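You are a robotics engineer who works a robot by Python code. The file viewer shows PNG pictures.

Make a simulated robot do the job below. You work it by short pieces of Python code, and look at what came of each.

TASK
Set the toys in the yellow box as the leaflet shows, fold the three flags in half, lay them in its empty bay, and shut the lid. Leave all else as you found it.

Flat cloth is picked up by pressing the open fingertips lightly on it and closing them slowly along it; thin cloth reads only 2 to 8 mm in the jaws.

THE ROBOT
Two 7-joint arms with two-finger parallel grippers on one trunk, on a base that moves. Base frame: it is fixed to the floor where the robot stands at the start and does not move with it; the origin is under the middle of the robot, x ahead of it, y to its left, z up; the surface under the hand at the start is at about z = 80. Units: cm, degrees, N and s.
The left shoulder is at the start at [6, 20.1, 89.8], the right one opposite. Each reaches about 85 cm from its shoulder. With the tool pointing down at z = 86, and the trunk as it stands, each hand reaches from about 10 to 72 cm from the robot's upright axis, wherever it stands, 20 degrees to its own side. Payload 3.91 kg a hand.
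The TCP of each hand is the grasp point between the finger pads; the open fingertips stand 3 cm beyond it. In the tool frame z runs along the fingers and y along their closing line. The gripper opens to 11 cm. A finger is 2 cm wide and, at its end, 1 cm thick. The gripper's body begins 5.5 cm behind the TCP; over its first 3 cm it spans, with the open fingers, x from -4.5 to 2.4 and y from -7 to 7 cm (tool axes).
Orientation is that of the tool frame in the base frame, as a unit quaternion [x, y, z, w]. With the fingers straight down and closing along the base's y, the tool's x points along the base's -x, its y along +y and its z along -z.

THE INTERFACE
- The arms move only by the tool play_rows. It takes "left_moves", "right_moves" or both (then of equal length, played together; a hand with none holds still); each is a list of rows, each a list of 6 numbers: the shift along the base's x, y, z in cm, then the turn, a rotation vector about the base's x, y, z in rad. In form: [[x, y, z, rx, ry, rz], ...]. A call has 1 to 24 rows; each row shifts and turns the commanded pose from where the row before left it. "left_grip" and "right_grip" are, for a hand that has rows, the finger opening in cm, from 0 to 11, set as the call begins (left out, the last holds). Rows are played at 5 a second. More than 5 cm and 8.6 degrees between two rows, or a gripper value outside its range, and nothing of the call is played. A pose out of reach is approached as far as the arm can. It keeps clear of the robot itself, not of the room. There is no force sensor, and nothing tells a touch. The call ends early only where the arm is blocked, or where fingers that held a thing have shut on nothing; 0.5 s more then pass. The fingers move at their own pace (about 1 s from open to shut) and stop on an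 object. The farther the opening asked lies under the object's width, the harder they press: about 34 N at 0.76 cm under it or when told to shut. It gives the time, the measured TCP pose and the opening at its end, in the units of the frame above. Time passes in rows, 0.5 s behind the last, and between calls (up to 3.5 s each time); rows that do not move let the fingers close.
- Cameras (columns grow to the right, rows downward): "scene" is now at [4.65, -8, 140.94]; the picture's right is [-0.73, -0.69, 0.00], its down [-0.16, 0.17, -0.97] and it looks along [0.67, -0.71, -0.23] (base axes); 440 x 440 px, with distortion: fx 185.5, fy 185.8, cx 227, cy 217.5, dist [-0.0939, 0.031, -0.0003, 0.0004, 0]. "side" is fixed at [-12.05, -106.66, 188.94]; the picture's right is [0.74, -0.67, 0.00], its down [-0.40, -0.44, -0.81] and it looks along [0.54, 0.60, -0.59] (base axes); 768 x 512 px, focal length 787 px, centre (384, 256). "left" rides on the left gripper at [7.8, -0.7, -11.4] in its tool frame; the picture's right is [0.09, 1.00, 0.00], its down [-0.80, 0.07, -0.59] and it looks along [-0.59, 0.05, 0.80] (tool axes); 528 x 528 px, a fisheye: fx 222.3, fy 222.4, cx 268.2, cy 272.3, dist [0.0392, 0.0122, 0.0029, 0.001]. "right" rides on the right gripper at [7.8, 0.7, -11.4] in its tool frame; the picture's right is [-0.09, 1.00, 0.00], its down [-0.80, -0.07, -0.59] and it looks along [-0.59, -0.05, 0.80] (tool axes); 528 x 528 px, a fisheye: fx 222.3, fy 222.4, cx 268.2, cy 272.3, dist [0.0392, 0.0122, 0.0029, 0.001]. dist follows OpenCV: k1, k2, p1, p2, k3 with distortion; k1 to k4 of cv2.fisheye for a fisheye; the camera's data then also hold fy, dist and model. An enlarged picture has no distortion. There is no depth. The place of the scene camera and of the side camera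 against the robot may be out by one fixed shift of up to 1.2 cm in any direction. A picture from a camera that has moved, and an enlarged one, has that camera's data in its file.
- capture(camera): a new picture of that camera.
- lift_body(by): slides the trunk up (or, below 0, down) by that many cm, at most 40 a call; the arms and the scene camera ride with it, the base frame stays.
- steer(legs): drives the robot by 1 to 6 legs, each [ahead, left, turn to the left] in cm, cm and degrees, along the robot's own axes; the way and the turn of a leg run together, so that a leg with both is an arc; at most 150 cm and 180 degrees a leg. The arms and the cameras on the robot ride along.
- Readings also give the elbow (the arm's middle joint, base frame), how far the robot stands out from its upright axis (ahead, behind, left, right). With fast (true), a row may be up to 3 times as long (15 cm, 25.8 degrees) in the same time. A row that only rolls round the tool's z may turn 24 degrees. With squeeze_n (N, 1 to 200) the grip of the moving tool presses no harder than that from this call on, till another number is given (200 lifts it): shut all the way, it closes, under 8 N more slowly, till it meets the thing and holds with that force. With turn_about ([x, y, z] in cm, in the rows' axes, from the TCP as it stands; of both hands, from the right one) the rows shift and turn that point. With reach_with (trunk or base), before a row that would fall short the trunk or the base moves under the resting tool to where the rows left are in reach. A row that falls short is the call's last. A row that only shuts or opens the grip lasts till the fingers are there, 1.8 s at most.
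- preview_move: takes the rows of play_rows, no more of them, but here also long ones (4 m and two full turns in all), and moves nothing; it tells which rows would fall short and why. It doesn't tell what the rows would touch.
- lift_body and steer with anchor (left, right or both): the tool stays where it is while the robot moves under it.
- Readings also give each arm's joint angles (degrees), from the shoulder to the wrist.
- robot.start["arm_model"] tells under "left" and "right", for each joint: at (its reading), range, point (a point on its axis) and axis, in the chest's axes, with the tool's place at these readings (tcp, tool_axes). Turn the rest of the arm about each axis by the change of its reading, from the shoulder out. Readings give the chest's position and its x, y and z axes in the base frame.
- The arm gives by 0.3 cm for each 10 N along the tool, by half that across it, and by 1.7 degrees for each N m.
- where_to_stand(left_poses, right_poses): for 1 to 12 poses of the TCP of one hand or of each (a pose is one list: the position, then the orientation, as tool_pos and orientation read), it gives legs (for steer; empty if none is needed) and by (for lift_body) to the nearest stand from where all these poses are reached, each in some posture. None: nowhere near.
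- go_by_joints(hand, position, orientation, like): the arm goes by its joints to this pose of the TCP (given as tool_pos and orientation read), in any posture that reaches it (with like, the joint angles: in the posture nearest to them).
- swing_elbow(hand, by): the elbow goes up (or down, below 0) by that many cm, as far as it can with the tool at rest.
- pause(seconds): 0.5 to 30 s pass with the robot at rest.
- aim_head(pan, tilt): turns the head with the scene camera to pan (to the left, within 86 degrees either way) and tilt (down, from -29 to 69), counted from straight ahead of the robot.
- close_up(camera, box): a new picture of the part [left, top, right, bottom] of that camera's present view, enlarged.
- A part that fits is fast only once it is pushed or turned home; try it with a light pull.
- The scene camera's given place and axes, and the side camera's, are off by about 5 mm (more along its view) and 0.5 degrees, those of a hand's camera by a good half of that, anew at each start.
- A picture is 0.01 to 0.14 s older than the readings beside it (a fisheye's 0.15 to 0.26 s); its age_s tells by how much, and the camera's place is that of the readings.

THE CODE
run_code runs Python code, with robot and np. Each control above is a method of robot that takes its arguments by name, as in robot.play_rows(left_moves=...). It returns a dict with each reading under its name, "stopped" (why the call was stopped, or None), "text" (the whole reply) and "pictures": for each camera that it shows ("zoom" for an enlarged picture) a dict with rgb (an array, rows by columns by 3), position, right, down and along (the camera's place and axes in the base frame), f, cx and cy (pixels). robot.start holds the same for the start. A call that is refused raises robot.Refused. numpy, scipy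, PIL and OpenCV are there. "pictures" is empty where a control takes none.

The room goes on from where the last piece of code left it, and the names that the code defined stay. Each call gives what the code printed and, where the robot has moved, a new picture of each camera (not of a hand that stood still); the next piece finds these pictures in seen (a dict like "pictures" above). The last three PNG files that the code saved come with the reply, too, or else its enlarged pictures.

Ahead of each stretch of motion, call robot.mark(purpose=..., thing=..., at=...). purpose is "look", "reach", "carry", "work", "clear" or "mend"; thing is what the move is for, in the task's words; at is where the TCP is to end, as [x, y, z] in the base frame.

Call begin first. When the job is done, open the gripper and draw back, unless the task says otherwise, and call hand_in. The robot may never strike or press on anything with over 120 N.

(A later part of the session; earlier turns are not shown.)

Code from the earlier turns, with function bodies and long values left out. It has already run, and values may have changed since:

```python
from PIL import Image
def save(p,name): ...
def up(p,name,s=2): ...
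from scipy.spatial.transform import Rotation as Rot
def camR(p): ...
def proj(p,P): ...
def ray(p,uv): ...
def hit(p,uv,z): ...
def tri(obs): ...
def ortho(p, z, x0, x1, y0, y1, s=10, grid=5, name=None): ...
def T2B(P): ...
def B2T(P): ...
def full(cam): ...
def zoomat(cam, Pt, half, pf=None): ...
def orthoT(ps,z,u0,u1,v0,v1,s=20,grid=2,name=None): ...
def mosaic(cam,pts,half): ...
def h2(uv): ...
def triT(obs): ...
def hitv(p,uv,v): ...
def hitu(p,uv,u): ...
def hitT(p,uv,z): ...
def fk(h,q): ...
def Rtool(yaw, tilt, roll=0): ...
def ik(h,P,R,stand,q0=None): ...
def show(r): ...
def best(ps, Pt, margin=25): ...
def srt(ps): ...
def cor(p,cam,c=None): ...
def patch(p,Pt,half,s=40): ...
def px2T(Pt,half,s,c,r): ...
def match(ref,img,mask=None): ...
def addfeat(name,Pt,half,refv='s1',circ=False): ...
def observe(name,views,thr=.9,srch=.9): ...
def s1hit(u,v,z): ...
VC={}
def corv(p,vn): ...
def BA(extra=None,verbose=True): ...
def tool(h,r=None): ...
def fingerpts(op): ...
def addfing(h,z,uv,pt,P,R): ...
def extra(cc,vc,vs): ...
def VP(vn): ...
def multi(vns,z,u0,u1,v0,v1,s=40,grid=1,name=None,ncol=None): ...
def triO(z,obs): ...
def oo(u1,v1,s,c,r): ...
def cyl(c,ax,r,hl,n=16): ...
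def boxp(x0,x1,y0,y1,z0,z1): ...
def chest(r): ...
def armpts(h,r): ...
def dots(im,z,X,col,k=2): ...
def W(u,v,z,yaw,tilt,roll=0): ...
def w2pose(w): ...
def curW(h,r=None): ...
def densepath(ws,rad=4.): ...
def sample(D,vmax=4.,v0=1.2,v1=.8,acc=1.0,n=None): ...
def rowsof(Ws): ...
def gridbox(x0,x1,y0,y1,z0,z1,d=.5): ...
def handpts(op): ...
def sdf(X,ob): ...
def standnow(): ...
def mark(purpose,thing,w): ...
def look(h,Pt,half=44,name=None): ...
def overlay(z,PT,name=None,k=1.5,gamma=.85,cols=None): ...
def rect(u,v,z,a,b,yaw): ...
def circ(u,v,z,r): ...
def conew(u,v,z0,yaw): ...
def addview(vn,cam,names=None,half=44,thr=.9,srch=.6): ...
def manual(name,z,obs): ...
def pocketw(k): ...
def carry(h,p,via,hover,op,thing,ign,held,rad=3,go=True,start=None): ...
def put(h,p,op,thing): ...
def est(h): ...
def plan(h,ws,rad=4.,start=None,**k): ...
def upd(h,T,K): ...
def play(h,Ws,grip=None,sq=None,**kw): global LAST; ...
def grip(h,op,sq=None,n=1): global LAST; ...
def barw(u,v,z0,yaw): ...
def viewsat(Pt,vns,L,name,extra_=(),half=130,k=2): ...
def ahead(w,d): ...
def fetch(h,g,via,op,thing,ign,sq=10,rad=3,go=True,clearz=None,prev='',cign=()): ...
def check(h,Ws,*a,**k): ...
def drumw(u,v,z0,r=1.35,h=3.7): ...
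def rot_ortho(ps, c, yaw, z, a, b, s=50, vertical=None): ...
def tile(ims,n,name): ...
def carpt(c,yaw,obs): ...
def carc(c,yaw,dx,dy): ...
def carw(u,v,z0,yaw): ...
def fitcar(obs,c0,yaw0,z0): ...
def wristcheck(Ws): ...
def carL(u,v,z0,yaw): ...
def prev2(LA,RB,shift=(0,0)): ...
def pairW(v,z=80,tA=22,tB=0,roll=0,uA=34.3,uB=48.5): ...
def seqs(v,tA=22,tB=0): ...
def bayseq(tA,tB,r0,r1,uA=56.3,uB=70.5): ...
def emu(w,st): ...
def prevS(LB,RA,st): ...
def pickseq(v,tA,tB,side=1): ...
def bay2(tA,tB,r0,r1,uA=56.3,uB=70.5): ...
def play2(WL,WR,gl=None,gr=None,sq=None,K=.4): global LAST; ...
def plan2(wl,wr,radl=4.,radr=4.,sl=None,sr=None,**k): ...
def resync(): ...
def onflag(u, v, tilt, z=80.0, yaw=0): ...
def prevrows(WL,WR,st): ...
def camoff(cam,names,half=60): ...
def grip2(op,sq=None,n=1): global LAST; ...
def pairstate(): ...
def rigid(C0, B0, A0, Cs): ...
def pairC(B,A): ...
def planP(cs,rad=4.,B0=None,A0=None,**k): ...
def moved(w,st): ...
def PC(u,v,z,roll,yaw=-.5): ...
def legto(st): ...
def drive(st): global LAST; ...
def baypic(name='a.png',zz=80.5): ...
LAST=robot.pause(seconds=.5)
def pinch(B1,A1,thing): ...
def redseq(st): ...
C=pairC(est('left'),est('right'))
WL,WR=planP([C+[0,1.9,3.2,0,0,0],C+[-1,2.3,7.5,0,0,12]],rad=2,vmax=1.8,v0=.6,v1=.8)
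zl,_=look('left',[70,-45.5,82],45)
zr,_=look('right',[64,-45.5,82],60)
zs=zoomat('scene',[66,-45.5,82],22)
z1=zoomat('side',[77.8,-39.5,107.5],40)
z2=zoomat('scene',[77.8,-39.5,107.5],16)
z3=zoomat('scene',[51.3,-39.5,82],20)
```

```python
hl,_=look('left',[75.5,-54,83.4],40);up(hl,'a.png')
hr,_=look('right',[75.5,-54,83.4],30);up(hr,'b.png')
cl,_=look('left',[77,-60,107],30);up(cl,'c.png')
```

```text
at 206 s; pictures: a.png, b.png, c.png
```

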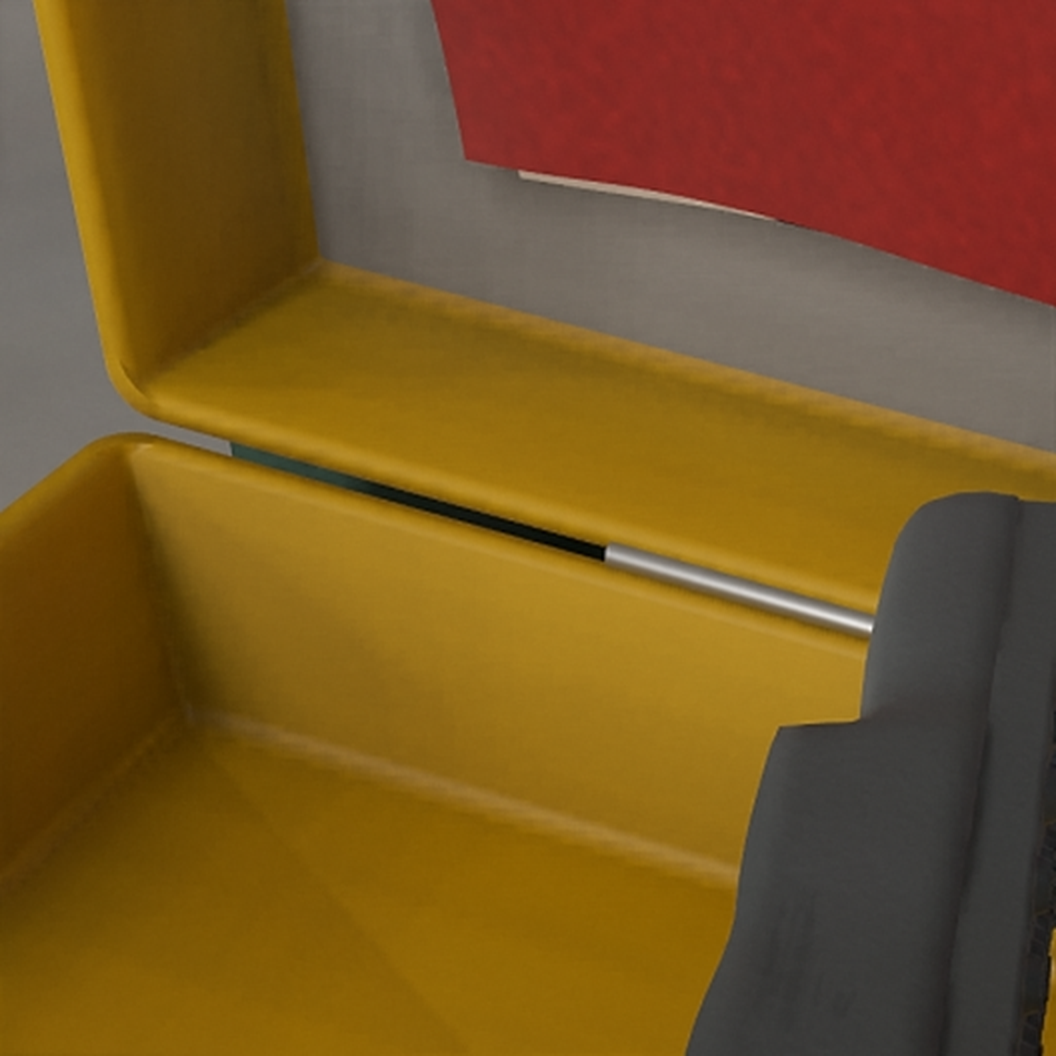

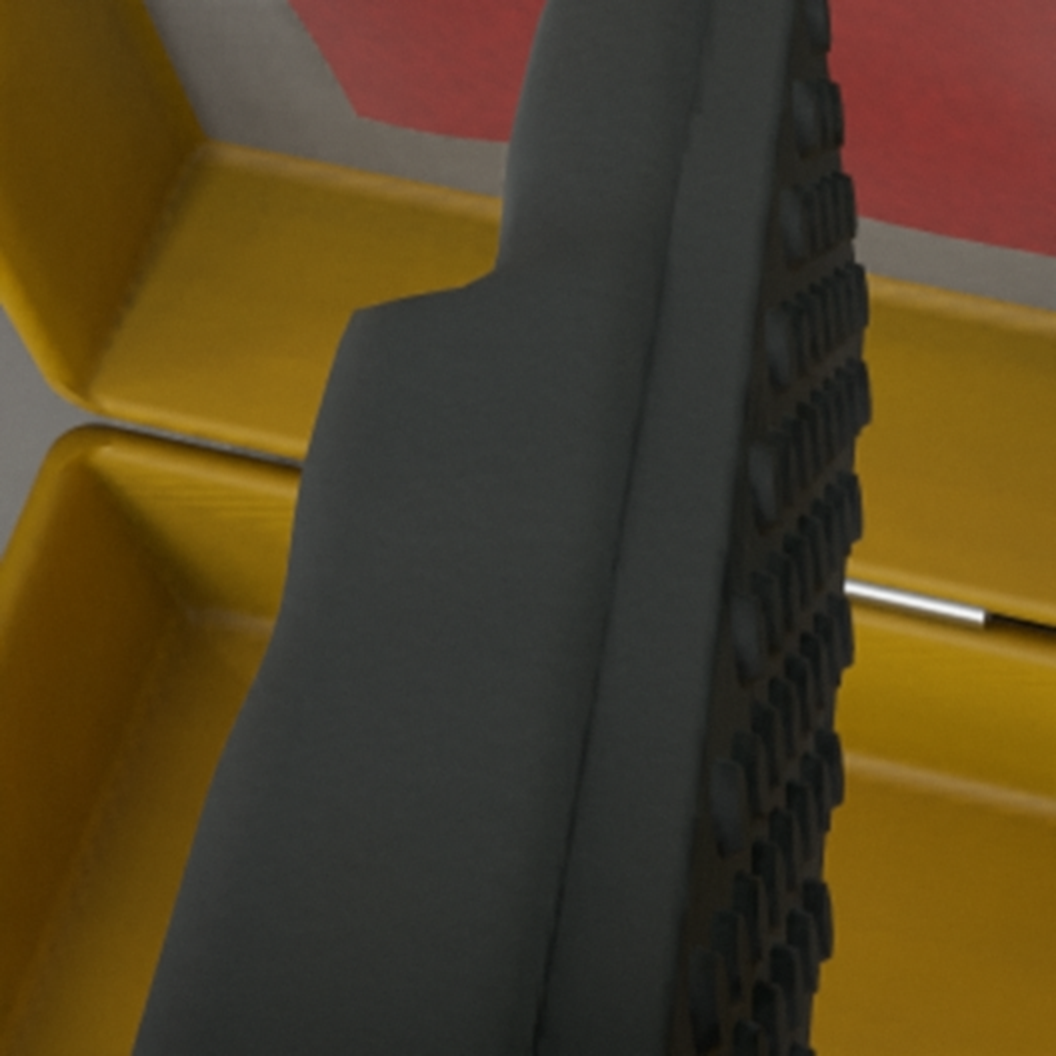

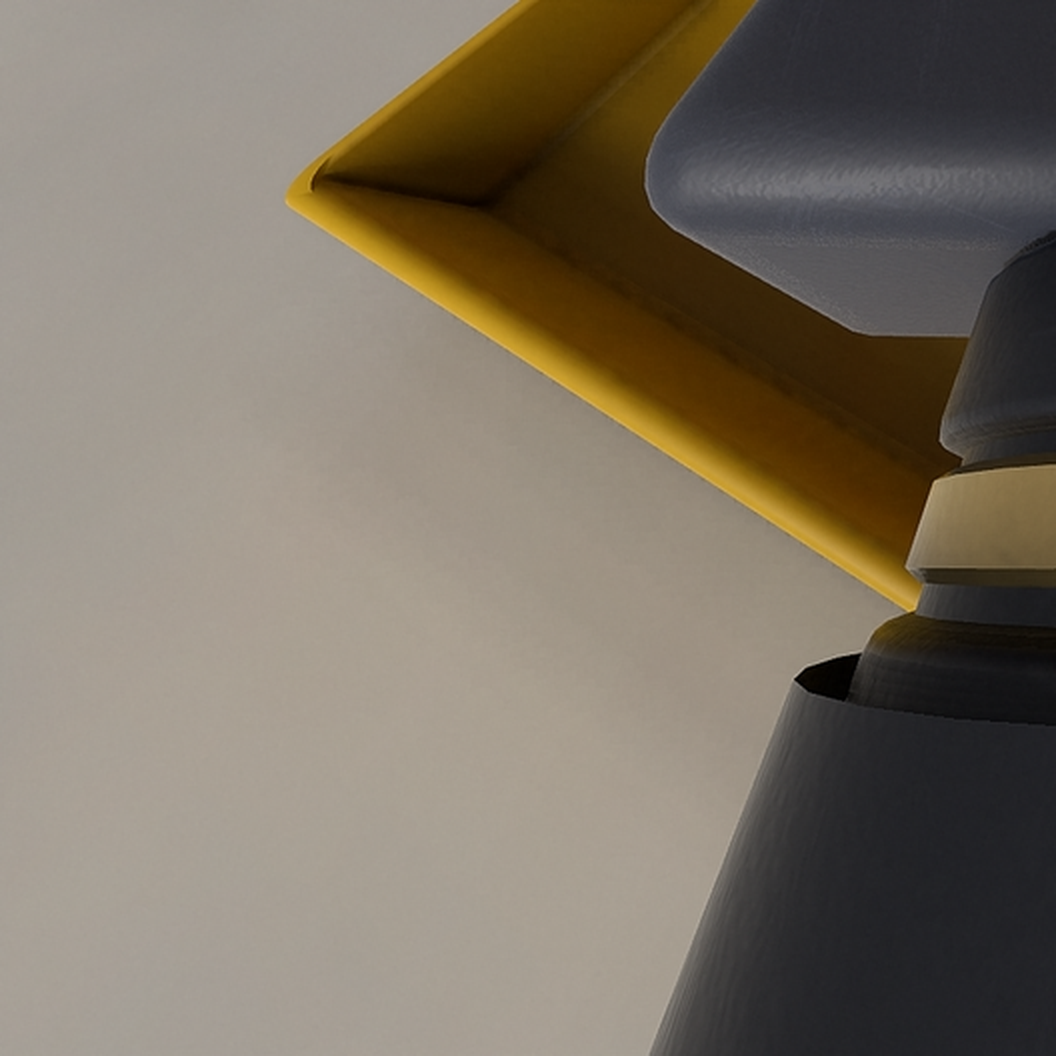

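```python
def rayT(p,uv): return B2T(p['position']),B2T(ray(p,uv))
def uz_line(obs,yaw=-.48,v0=-39.6):
    A=[];b=[]
    ax=np.array([-np.sin(np.radians(yaw)),np.cos(np.radians(yaw)),0])
    for p,uv in obs:
        o,d=rayT(p,uv);n=np.cross(d,ax);n/=np.linalg.norm(n)
        A.append([n[0],n[2]]);b.append(n@o-n[1]*v0)
    x,res,_,_=np.linalg.lstsq(np.array(A),np.array(b),rcond=None);return x,np.array(A)@x-np.array(b)
print('hinge',uz_line([(hl,(607/2,553/2)),(hl,(872/2,627/2)),(hr,(847/2,590/2)),(hr,(985/2,619/2))]))
print('box inner top corner',triT([(hl,(140/2,392/2)),(hr,(88/2,396/2))]))
print('lid inner corner',triT([(hl,(132/2,452/2)),(hr,(90/2,457/2))]))
print('lid inner deep corner',triT([(hl,(188/2,714/2)),(hr,(188/2,610/2))]))
print('lid top corner',hitv(cl,(287/2,202/2),-60.1),hitv(cl,(322/2,178/2),-59.7),hitv(cl,(490/2,207/2),-59.7))
print(VC)
zc=corv(z1,'d1')
for px in[(303,117),(322,113),(433,307),(453,303),(418,363),(441,360),(290,175)]:
    print(px,hitu(zc,px,77.5),hitu(zc,px,78.1))
```

```text
hinge (array([75.24, 83.75]), array([ 0.01, -0.01, -0.  ,  0.  ]))
box inner top corner (array([ 74.74, -58.77,  83.62]), [0.05, 0.05])
lid inner corner (array([ 75.22, -58.71,  84.03]), [0.03, 0.03])
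lid inner deep corner (array([ 78.61, -58.71,  83.97]), [0.05, 0.05])
lid top corner [ 77.36 -60.1  107.55] [ 77.06 -59.7  107.08] [ 80.74 -59.7  106.87]
{'s0': array([-0.06,  0.09,  0.  , -0.  , -0.  ,  0.  ]), 's1': array([ 0.06, -0.09,  0.  ,  0.  ,  0.  , -0.  ]), 'l0': array([ 0.02,  0.01, -0.03, -0.  ,  0.  , -0.  ]), 'l1': array([ 0.01,  0.01, -0.03,  0.  , -0.  ,  0.  ]), 'r0': array([ 0.03, -0.02, -0.01,  0.  ,  0.  ,  0.  ]), 'r1': array([-0.02, -0.02, -0.02,  0.  , -0.  , -0.  ]), 'd': array([ 0.,  0.,  0., -0., -0.,  0.]), 'd1': array([ 0., -0., -0.,  0.,  0., -0.]), 'l2': array([-0.02, -0.02,  0.02,  0.  ,  0.  , -0.  ]), 'd2': array([ 0., -0., -0.,  0.,  0., -0.])}
(303, 117) [ 77.5  -36.83 109.52] [ 78.1  -35.97 108.49]
(322, 113) [ 77.5  -37.5  110.28] [ 78.1  -36.64 109.26]
(433, 307) [ 77.5  -42.51 109.42] [ 78.1  -41.72 108.39]
(453, 303) [ 77.5  -43.13 110.19] [ 78.1  -42.35 109.16]
(418, 363) [ 77.5  -42.38 107.56] [ 78.1  -41.58 106.51]
(441, 360) [ 77.5  -43.11 108.44] [ 78.1  -42.33 107.39]
(290, 175) [ 77.5  -36.71 107.61] [ 78.1  -35.84 106.55]
at 206 s; pictures: none, as the robot has not moved
```

```python
HG=np.array([75.3,-39.35,83.7]);YB=-.48
PT=np.array([77.95,-39.35,108.6])
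def lidpose(a,T,back=0.,PT=None,HG_=None):
    # a: degrees the lid has been turned toward shut; T: tool tilt
    PT=globals()['PT'] if PT is None else PT;H=HG if HG_ is None else HG_
    Rz=Rot.from_euler('z',YB,degrees=True).as_matrix()
    P=H+Rz@Rot.from_euler('y',-a,degrees=True).as_matrix()@Rz.T@(PT-H)
    d=Rz@np.array([np.sin(np.radians(T)),0,-np.cos(np.radians(T))])
    return W(*(P+(0.5-back)*d),YB,T)
T0,T1=38,52
PRE=lidpose(0,T0,4);print(PRE,lidpose(92.5,T1))
RP=W(31,-66,97,-20,15)
WL,WR=plan2([W(67.5,-42.5,101,0,18,-8),W(70,-39.6,112.3,YB,35,0),PRE],[W(47,-52,96,-6,24,-10),RP],[5,4],8,vmax=3.5,v0=.9,v1=.7)
print(len(WL));print(robot.preview_move(left_moves=rowsof(WL),right_moves=rowsof(WR))['text'])
check('left',WL,8.5,lim=3);check('right',WR,8.5,lim=3)
ARC=np.array([lidpose(a,T0+(T1-T0)*a/92.5) for a in np.linspace(0,92.5,8)])
L=np.vstack([WL,ARC]);R=np.vstack([WR,np.repeat(WR[-1:],len(ARC),0)])
print(len(L));print(robot.preview_move(left_moves=rowsof(L),right_moves=rowsof(R))['text'])
check('left',L,6.,ign=('lidL','lidR','lidtop','lidpanel','lidtab'),lim=3)
print(np.round(np.c_[WL,WR],1))
```

```text
[ 75.8  -39.33 111.36  -0.48  38.     0.  ] [ 50.7  -39.12  84.95  -0.48  52.     0.  ]
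13
every row is in reach
rows 36 ik err 0.0 q [-30.  46. -20.  42. -27.  68.  37.] {}
rows 36 ik err 0.0 q [ 81.  37. 114. 119. -59.  84.  45.] {}
21
every row is in reach
rows 60 ik err 0.0 q [-76.  57. -43. 123. -89.  25. 149.] {'wallF': (1.5, 60), 'div': (1.66, 60), 'B': (2.53, 60)}
[[ 69.7 -44.7  90.8   0.3   4.8 -18.1  55.7 -44.7  91.   -0.   26.4 -17.9]
 [ 69.5 -44.5  91.7   0.3   6.1 -17.1  54.8 -45.5  91.6  -0.6  26.1 -17.1]
 [ 69.1 -44.2  93.3   0.2   8.1 -15.6  53.2 -46.8  92.5  -1.7  25.7 -15.6]
 [ 68.7 -43.7  95.5   0.2  10.9 -13.4  50.9 -48.7  93.7  -3.3  25.  -13.6]
 [ 68.2 -43.1  98.2   0.1  14.4 -10.8  48.5 -50.8  94.8  -5.1  24.2 -11.6]
 [ 68.  -42.5 100.9  -0.   18.2  -8.4  46.  -52.9  95.6  -7.1  23.1  -9.6]
 [ 68.2 -41.8 103.7  -0.1  22.2  -6.1  43.4 -55.1  96.1  -9.2  21.9  -7.8]
 [ 68.7 -41.1 106.5  -0.2  26.3  -4.1  40.9 -57.4  96.4 -11.4  20.5  -6.2]
 [ 69.4 -40.4 109.3  -0.4  30.6  -2.1  38.3 -59.6  96.5 -13.6  19.1  -4.6]
 [ 71.2 -39.7 111.4  -0.5  34.7  -0.5  35.7 -61.9  96.7 -15.9  17.7  -3. ]
 [ 73.4 -39.4 111.7  -0.5  36.7  -0.   33.4 -63.9  96.8 -17.9  16.4  -1.5]
 [ 74.9 -39.4 111.5  -0.5  37.5   0.   31.9 -65.2  96.9 -19.2  15.5  -0.5]
 [ 75.8 -39.3 111.4  -0.5  38.    0.   31.  -66.   97.  -20.   15.    0. ]]
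at 206 s; pictures: scene, side
```

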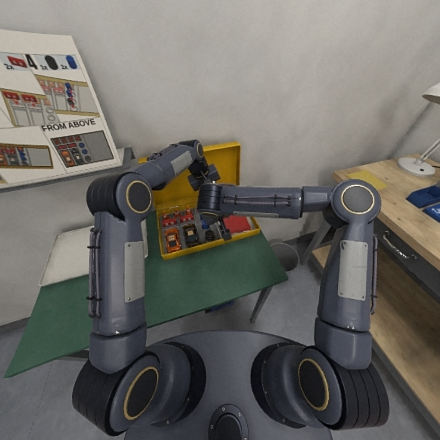

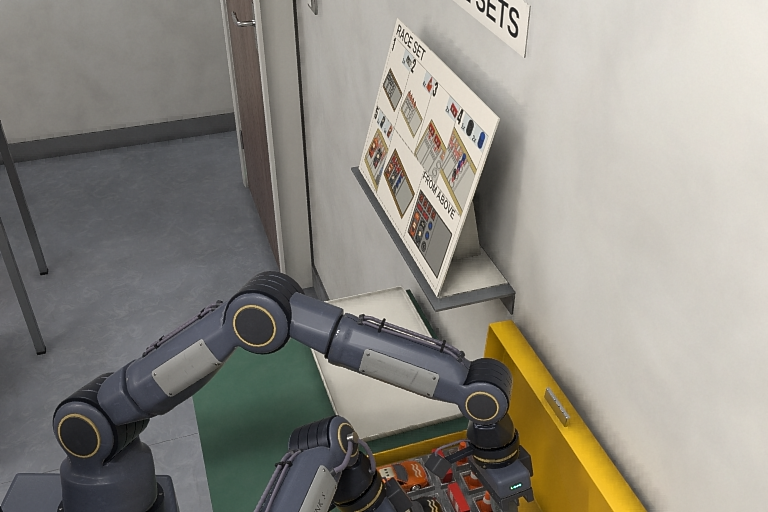

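```python
def qpath(h,Ws,q=None,n=4):
    st=standnow();q=np.array(LAST[h+'_joint angles'],float) if q is None else q;out=[]
    t=np.linspace(0,len(Ws)-1,(len(Ws)-1)*n+1)
    D=np.stack([np.interp(t,np.arange(len(Ws)),Ws[:,j]) for j in range(6)],1)
    for i,w in enumerate(D):
        R=Rtool(*w[3:6]);q,e=ik(h,w[:3]-3*R[:,2],R,st,q)
        if i%n==0: out.append(np.r_[q,e])
    return np.array(out)
print([(j['range']) for j in robot.start['arm_model']['left']['joints']] if 'joints' in robot.start['arm_model']['left'] else robot.start['arm_model']['left'].keys())
for t0,t1 in((38,52),(38,40),(40,45),(45,45)):
    A_=np.array([lidpose(a,t0+(t1-t0)*a/92.5) for a in np.linspace(0,92.5,8)])
    print(t0,t1);print(qpath('left',np.vstack([WL,A_]))[-8:].round(0))
```

```text
dict_keys(['at', 'range', 'point', 'axis', 'slides', 'tcp', 'tool_axes'])
38 52
[[-27.  50. -19.  41. -27.  64.  36.   0.]
 [-36.  40. -23.  61. -32.  57.  46.   0.]
 [-46.  33. -27.  78. -39.  51.  57.   0.]
 [-55.  30. -31.  92. -47.  47.  70.   0.]
 [-63.  30. -35. 103. -55.  43.  85.   0.]
 [-70.  34. -39. 113. -64.  37. 102.   0.]
 [-75.  44. -42. 120. -74.  30. 123.   0.]
 [-77.  57. -44. 123. -89.  25. 149.   0.]]
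38 40
[[-27.  50. -19.  41. -27.  64.  36.   0.]
 [-35.  40. -22.  59. -31.  59.  44.   0.]
 [-43.  34. -25.  74. -36.  55.  53.   0.]
 [-51.  30. -27.  87. -41.  51.  64.   0.]
 [-57.  29. -29.  99. -46.  47.  75.   0.]
 [-62.  31. -32. 108. -51.  41.  87.   0.]
 [-66.  37. -35. 115. -57.  33. 100.   0.]
 [-69.  48. -40. 119. -64.  23. 114.   0.]]
40 45
[[-28.  49. -20.  44. -28.  61.  38.   0.]
 [-37.  40. -23.  62. -33.  56.  47.   0.]
 [-45.  34. -27.  77. -38.  52.  56.   0.]
 [-53.  30. -30.  90. -44.  48.  68.   0.]
 [-61.  29. -33. 101. -51.  44.  80.   0.]
 [-66.  32. -36. 111. -57.  39.  94.   0.]
 [-70.  40. -39. 117. -64.  31. 109.   0.]
 [-74.  53. -44. 120. -73.  21. 128.   0.]]
45 45
[[-31.  46. -23.  52. -32.  53.  43.   0.]
 [-40.  39. -27.  67. -37.  50.  51.   0.]
 [-48.  33. -30.  80. -42.  48.  61.   0.]
 [-57.  30. -33.  92. -47.  46.  71.   0.]
 [-63.  30. -36. 103. -53.  43.  83.   0.]
 [-68.  33. -38. 111. -58.  38.  96.   0.]
 [-72.  41. -41. 117. -64.  30. 110.   0.]
 [-75.  54. -45. 120. -71.  19. 127.   0.]]
at 206 s; pictures: none, as the robot has not moved
```

```python
mark('reach','lid',lidpose(0,T0))
play2(WL,WR,gl=8.5,gr=8.5,sq=20)
tl,_=look('left',[77.9,-39.35,108.3],60);up(tl,'a.png')
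ts=zoomat('scene',[63,-39.5,84],55);up(ts,'b.png')
td=zoomat('side',[77.8,-39.5,108.5],50);up(td,'c.png',1)
```

```text
left at [ 75.75 -39.36 111.35  -0.49  38.08   0.4 ] err [-0.05 -0.03 -0.01 -0.01  0.08  0.4 ] open 8.46 q [-30.2, 45.8, -19.8, 42.4, -27.4, 67.6, 36.5] elbow [ 35.71 -21.75 125.1 ]
right at [ 30.96 -66.13  97.   -19.99  14.8    0.07] err [-0.04 -0.13 -0.    0.01 -0.2   0.07] open 8.46 q [82.5, 35.7, 113.8, 118.2, -57.8, 82.8, 44.1] elbow [ -3.33 -76.45 117.9 ]
t 210.1 chest z 98.77
at 210 s; pictures: scene, right, left, side, a.png, b.png, c.png
```

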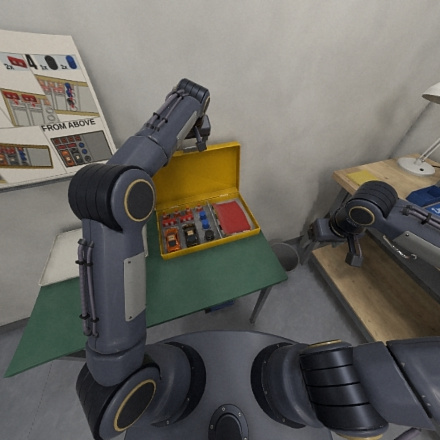

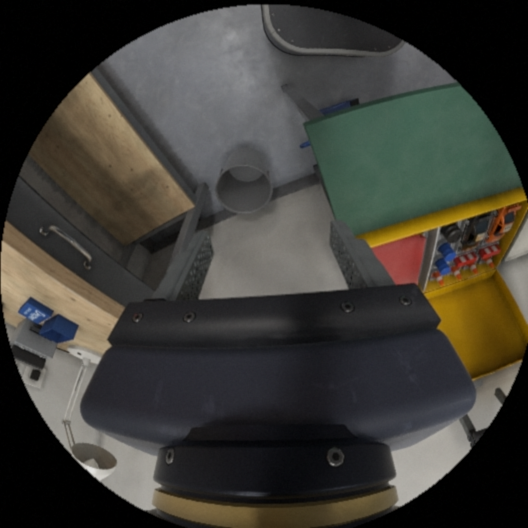

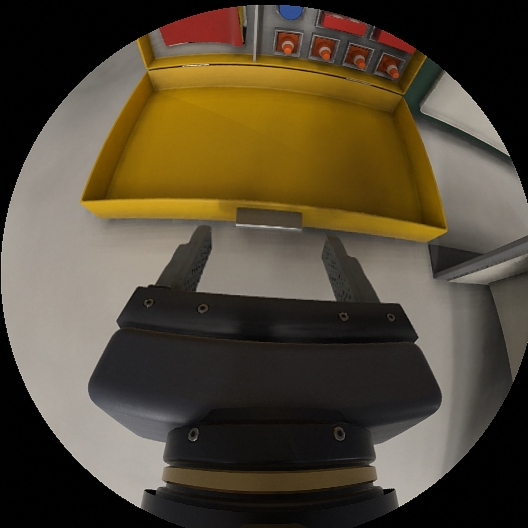

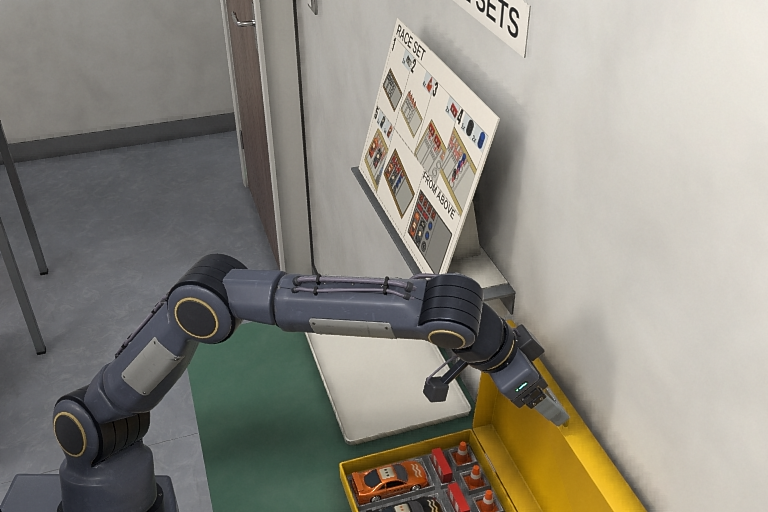

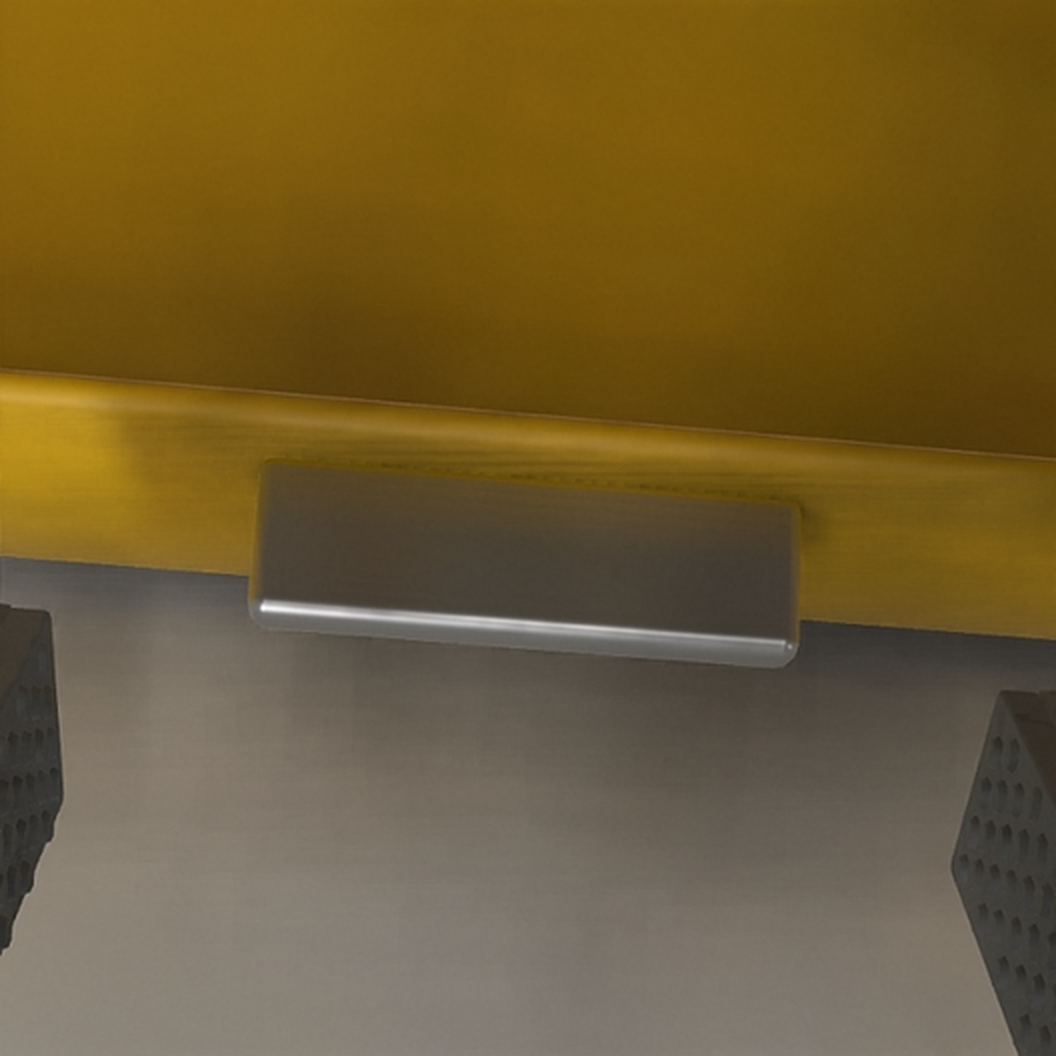

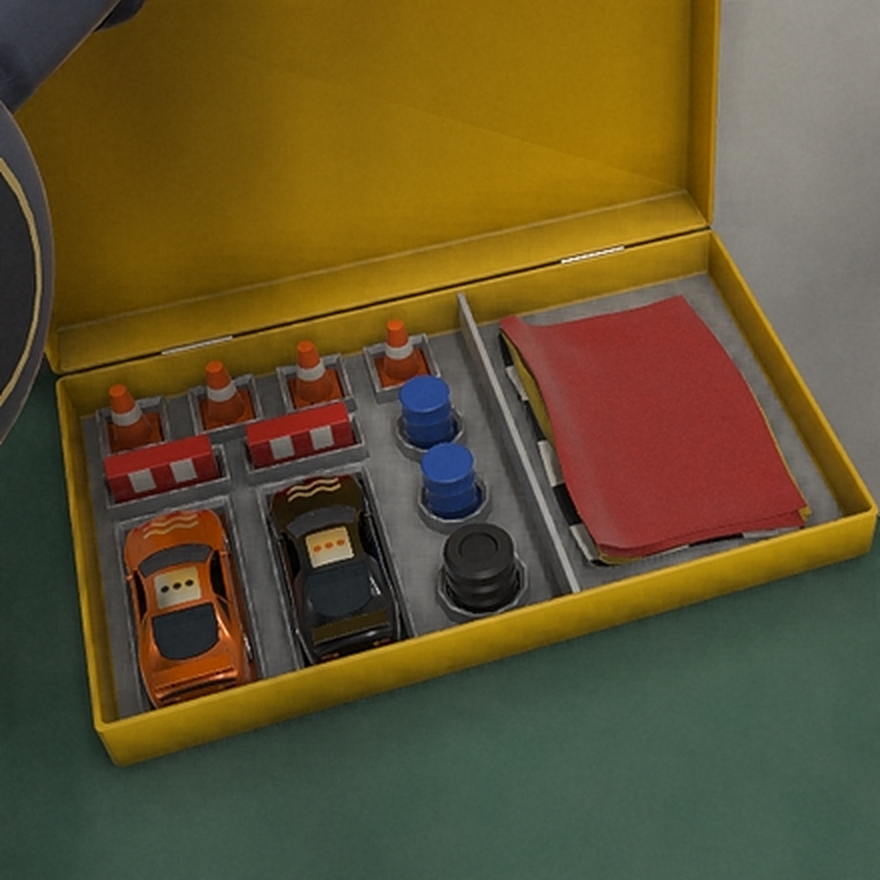

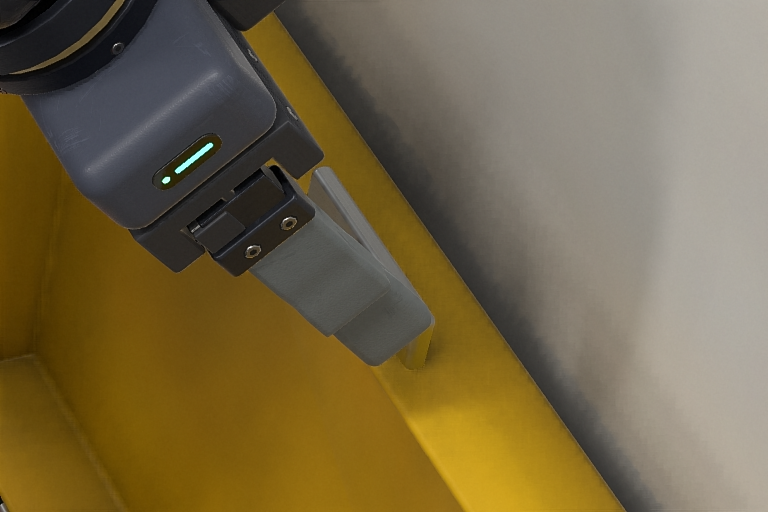

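```python
for a,b in[((262,461),(418,363)),((803,504),(290,175)),((255,603),(433,307)),((795,644),(303,117))]:
    print(triT([(tl,(a[0]/2,a[1]/2)),(zc,b)]))
for px in[(248,605),(798,648),(260,461),(804,504),(520,648),(520,620),(530,412)]:
    print(px,hitu(tl,(px[0]/2,px[1]/2),77.7))
p=robot.close_up(camera='scene',box=[30,110,130,190])['pictures']['zoom'];up(p,'a.png')
p=robot.close_up(camera='side',box=[350,20,530,300])['pictures']['zoom'];up(p,'b.png')
```

```text
(array([ 77.58, -42.27, 107.4 ]), [0.02, 0.02])
(array([ 77.77, -36.3 , 107.22]), [0.07, 0.07])
(array([ 77.73, -42.22, 109.02]), [0.01, 0.01])
(array([ 77.84, -36.34, 108.96]), [0.02, 0.02])
(248, 605) [ 77.7  -42.29 109.06]
(798, 648) [ 77.7  -36.32 109.09]
(260, 461) [ 77.7  -42.31 107.31]
(804, 504) [ 77.7  -36.27 107.32]
(520, 648) [ 77.7  -39.35 109.33]
(520, 620) [ 77.7  -39.36 109.  ]
(530, 412) [ 77.7  -39.38 106.43]
at 210 s; pictures: a.png, b.png
```

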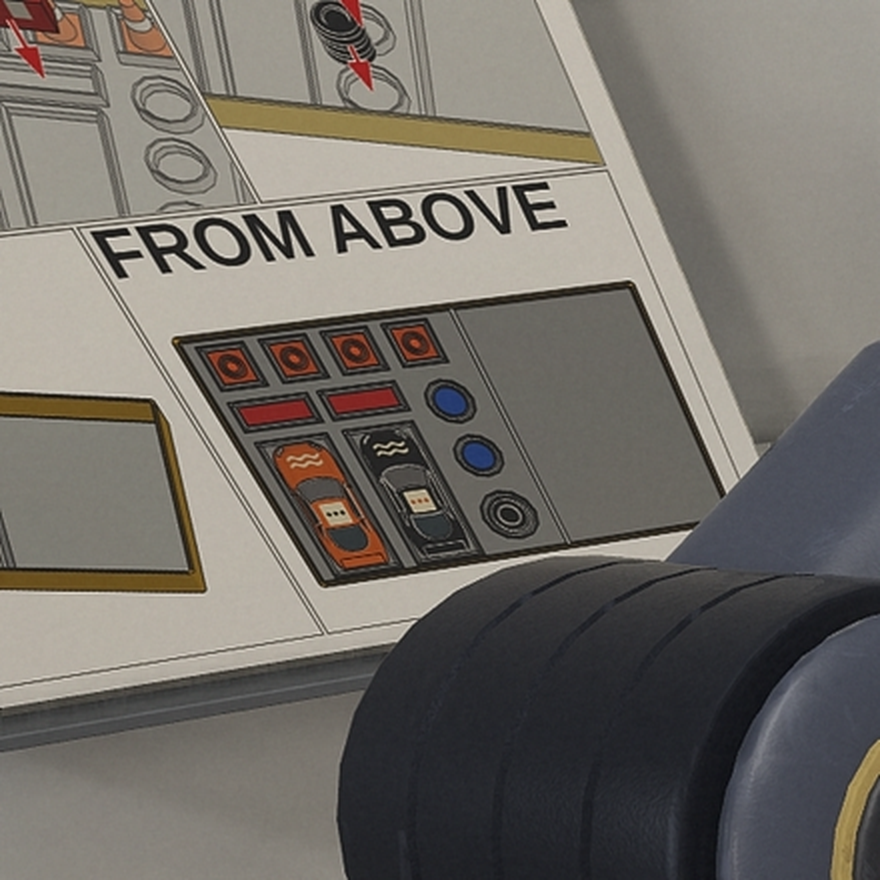

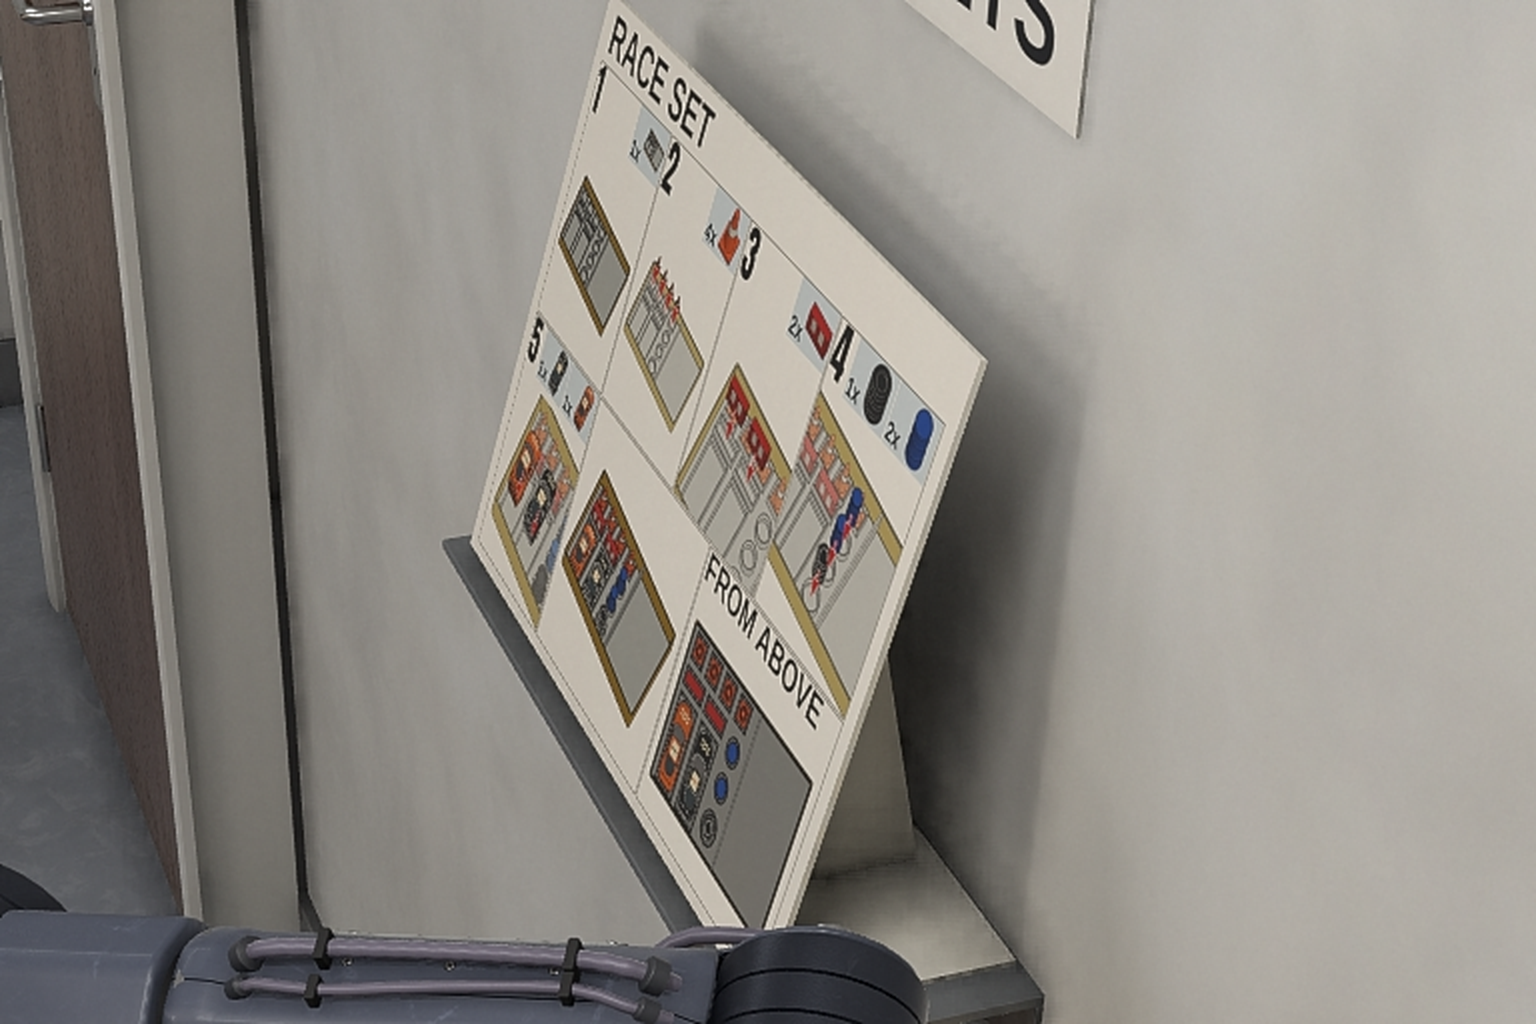

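```python
PT=np.array([78.0,-39.3,108.55]);HG=np.array([75.3,-39.28,83.7]);T1=49
def LP(a): return lidpose(a,T0+(T1-T0)*a/92.5)
ref_s=zoomat('scene',[63,-39.5,84],55);ref_d=zoomat('side',[52,-20,82],30)
Ws=plan('left',[LP(0)],vmax=1.4,v0=.7,v1=.5)
mark('reach','lid',LP(0));play('left',Ws)
grip('left',0,15)
tl,_=look('left',[77.9,-39.35,108.3],80);up(tl,'a.png')
td=zoomat('side',[77.8,-39.5,108.5],40);up(td,'c.png',1)
```

```text
left at [ 78.34 -39.32 108.09  -0.51  37.94   0.  ] err [ 0.03 -0.02 -0.06 -0.03 -0.06  0.  ] open 8.46 q [-26.6, 49.4, -19.1, 40.7, -26.2, 64.3, 35.8] elbow [ 37.61 -22.35 123.4 ] t 211.3
left opening 5.98 None at [ 78.27 -39.43 108.15  -0.61  38.04   0.06]
at 213 s; pictures: scene, left, side, a.png, c.png
```

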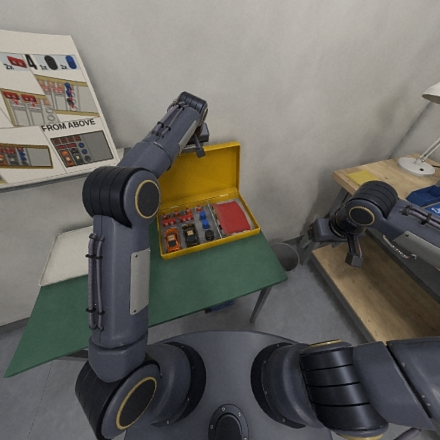

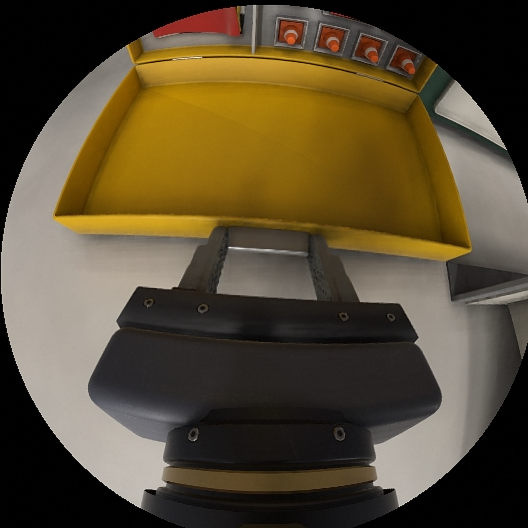

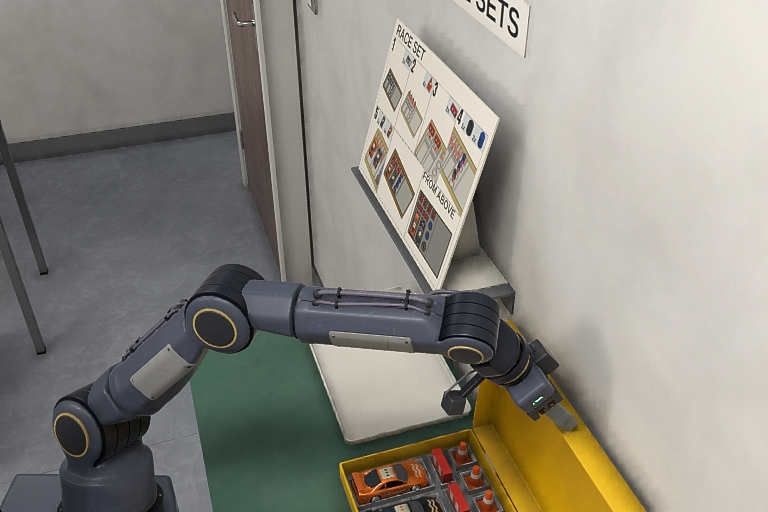

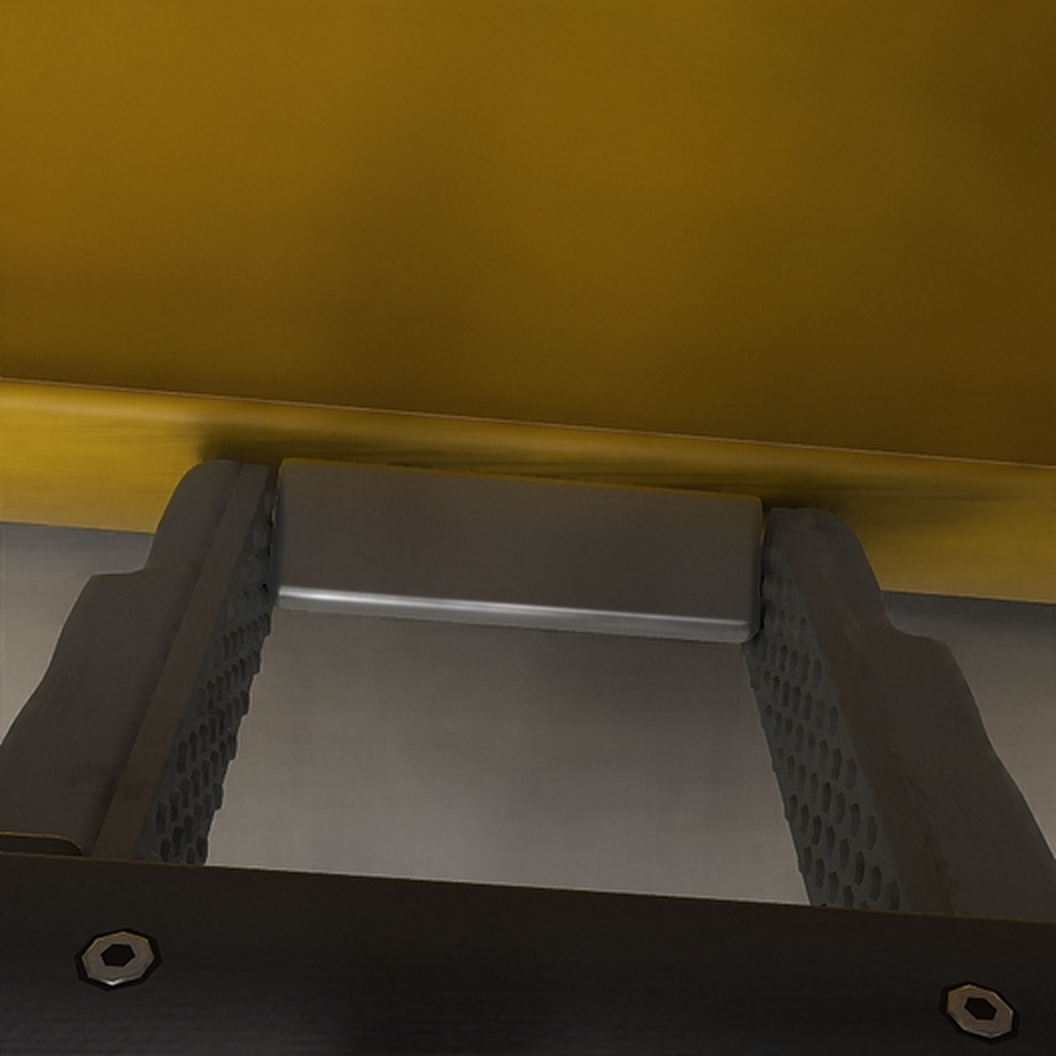

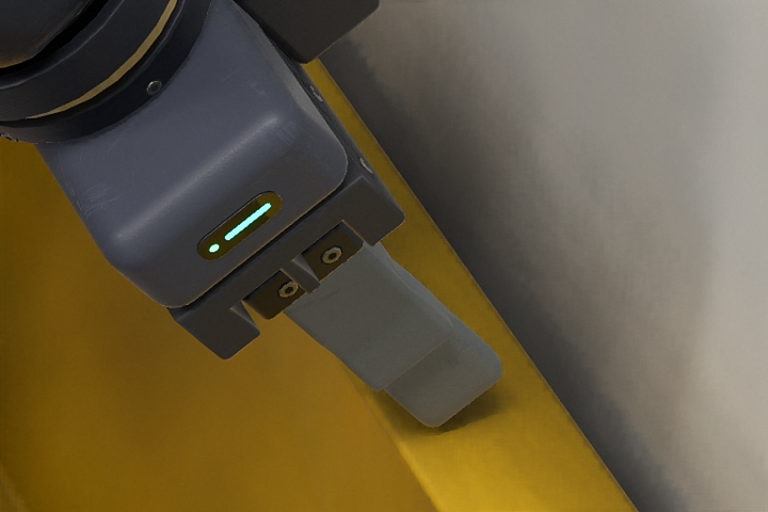

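```python
def arc(a0,a1,**k):
    D=np.array([LP(a) for a in np.linspace(a0,a1,200)]);D+=(est('left')-D[0])*np.linspace(1,0,200)[:,None]
    return sample(D,**k)
Ws=arc(0,22,vmax=1.5,v0=.4,v1=.7,acc=.4);print(len(Ws))
mark('work','lid',LP(92.5));play('left',Ws)
print(LAST['left_opening'])
s=zoomat('scene',[63,-39.5,84],55);d=zoomat('side',[52,-20,82],30)
Image.fromarray(np.hstack([ref_d['rgb'],d['rgb']])).save('a.png')
Image.fromarray(((ref_s['rgb'].astype(int)+s['rgb'])//2).astype(np.uint8)).resize((880,880)).save('b.png')
tl,_=look('left',est('left')[:3],80);up(tl,'c.png')
```

```text
9
left at [ 68.78 -39.33 107.24  -0.65  40.51   0.11] err [-0.04 -0.11 -0.13 -0.17 -0.1   0.11] open 5.98 q [-42.0, 35.1, -25.5, 72.1, -35.6, 53.5, 51.8] elbow [ 29.7  -18.89 129.2 ] t 215.1
5.98
at 215 s; pictures: scene, left, side, a.png, b.png, c.png
```

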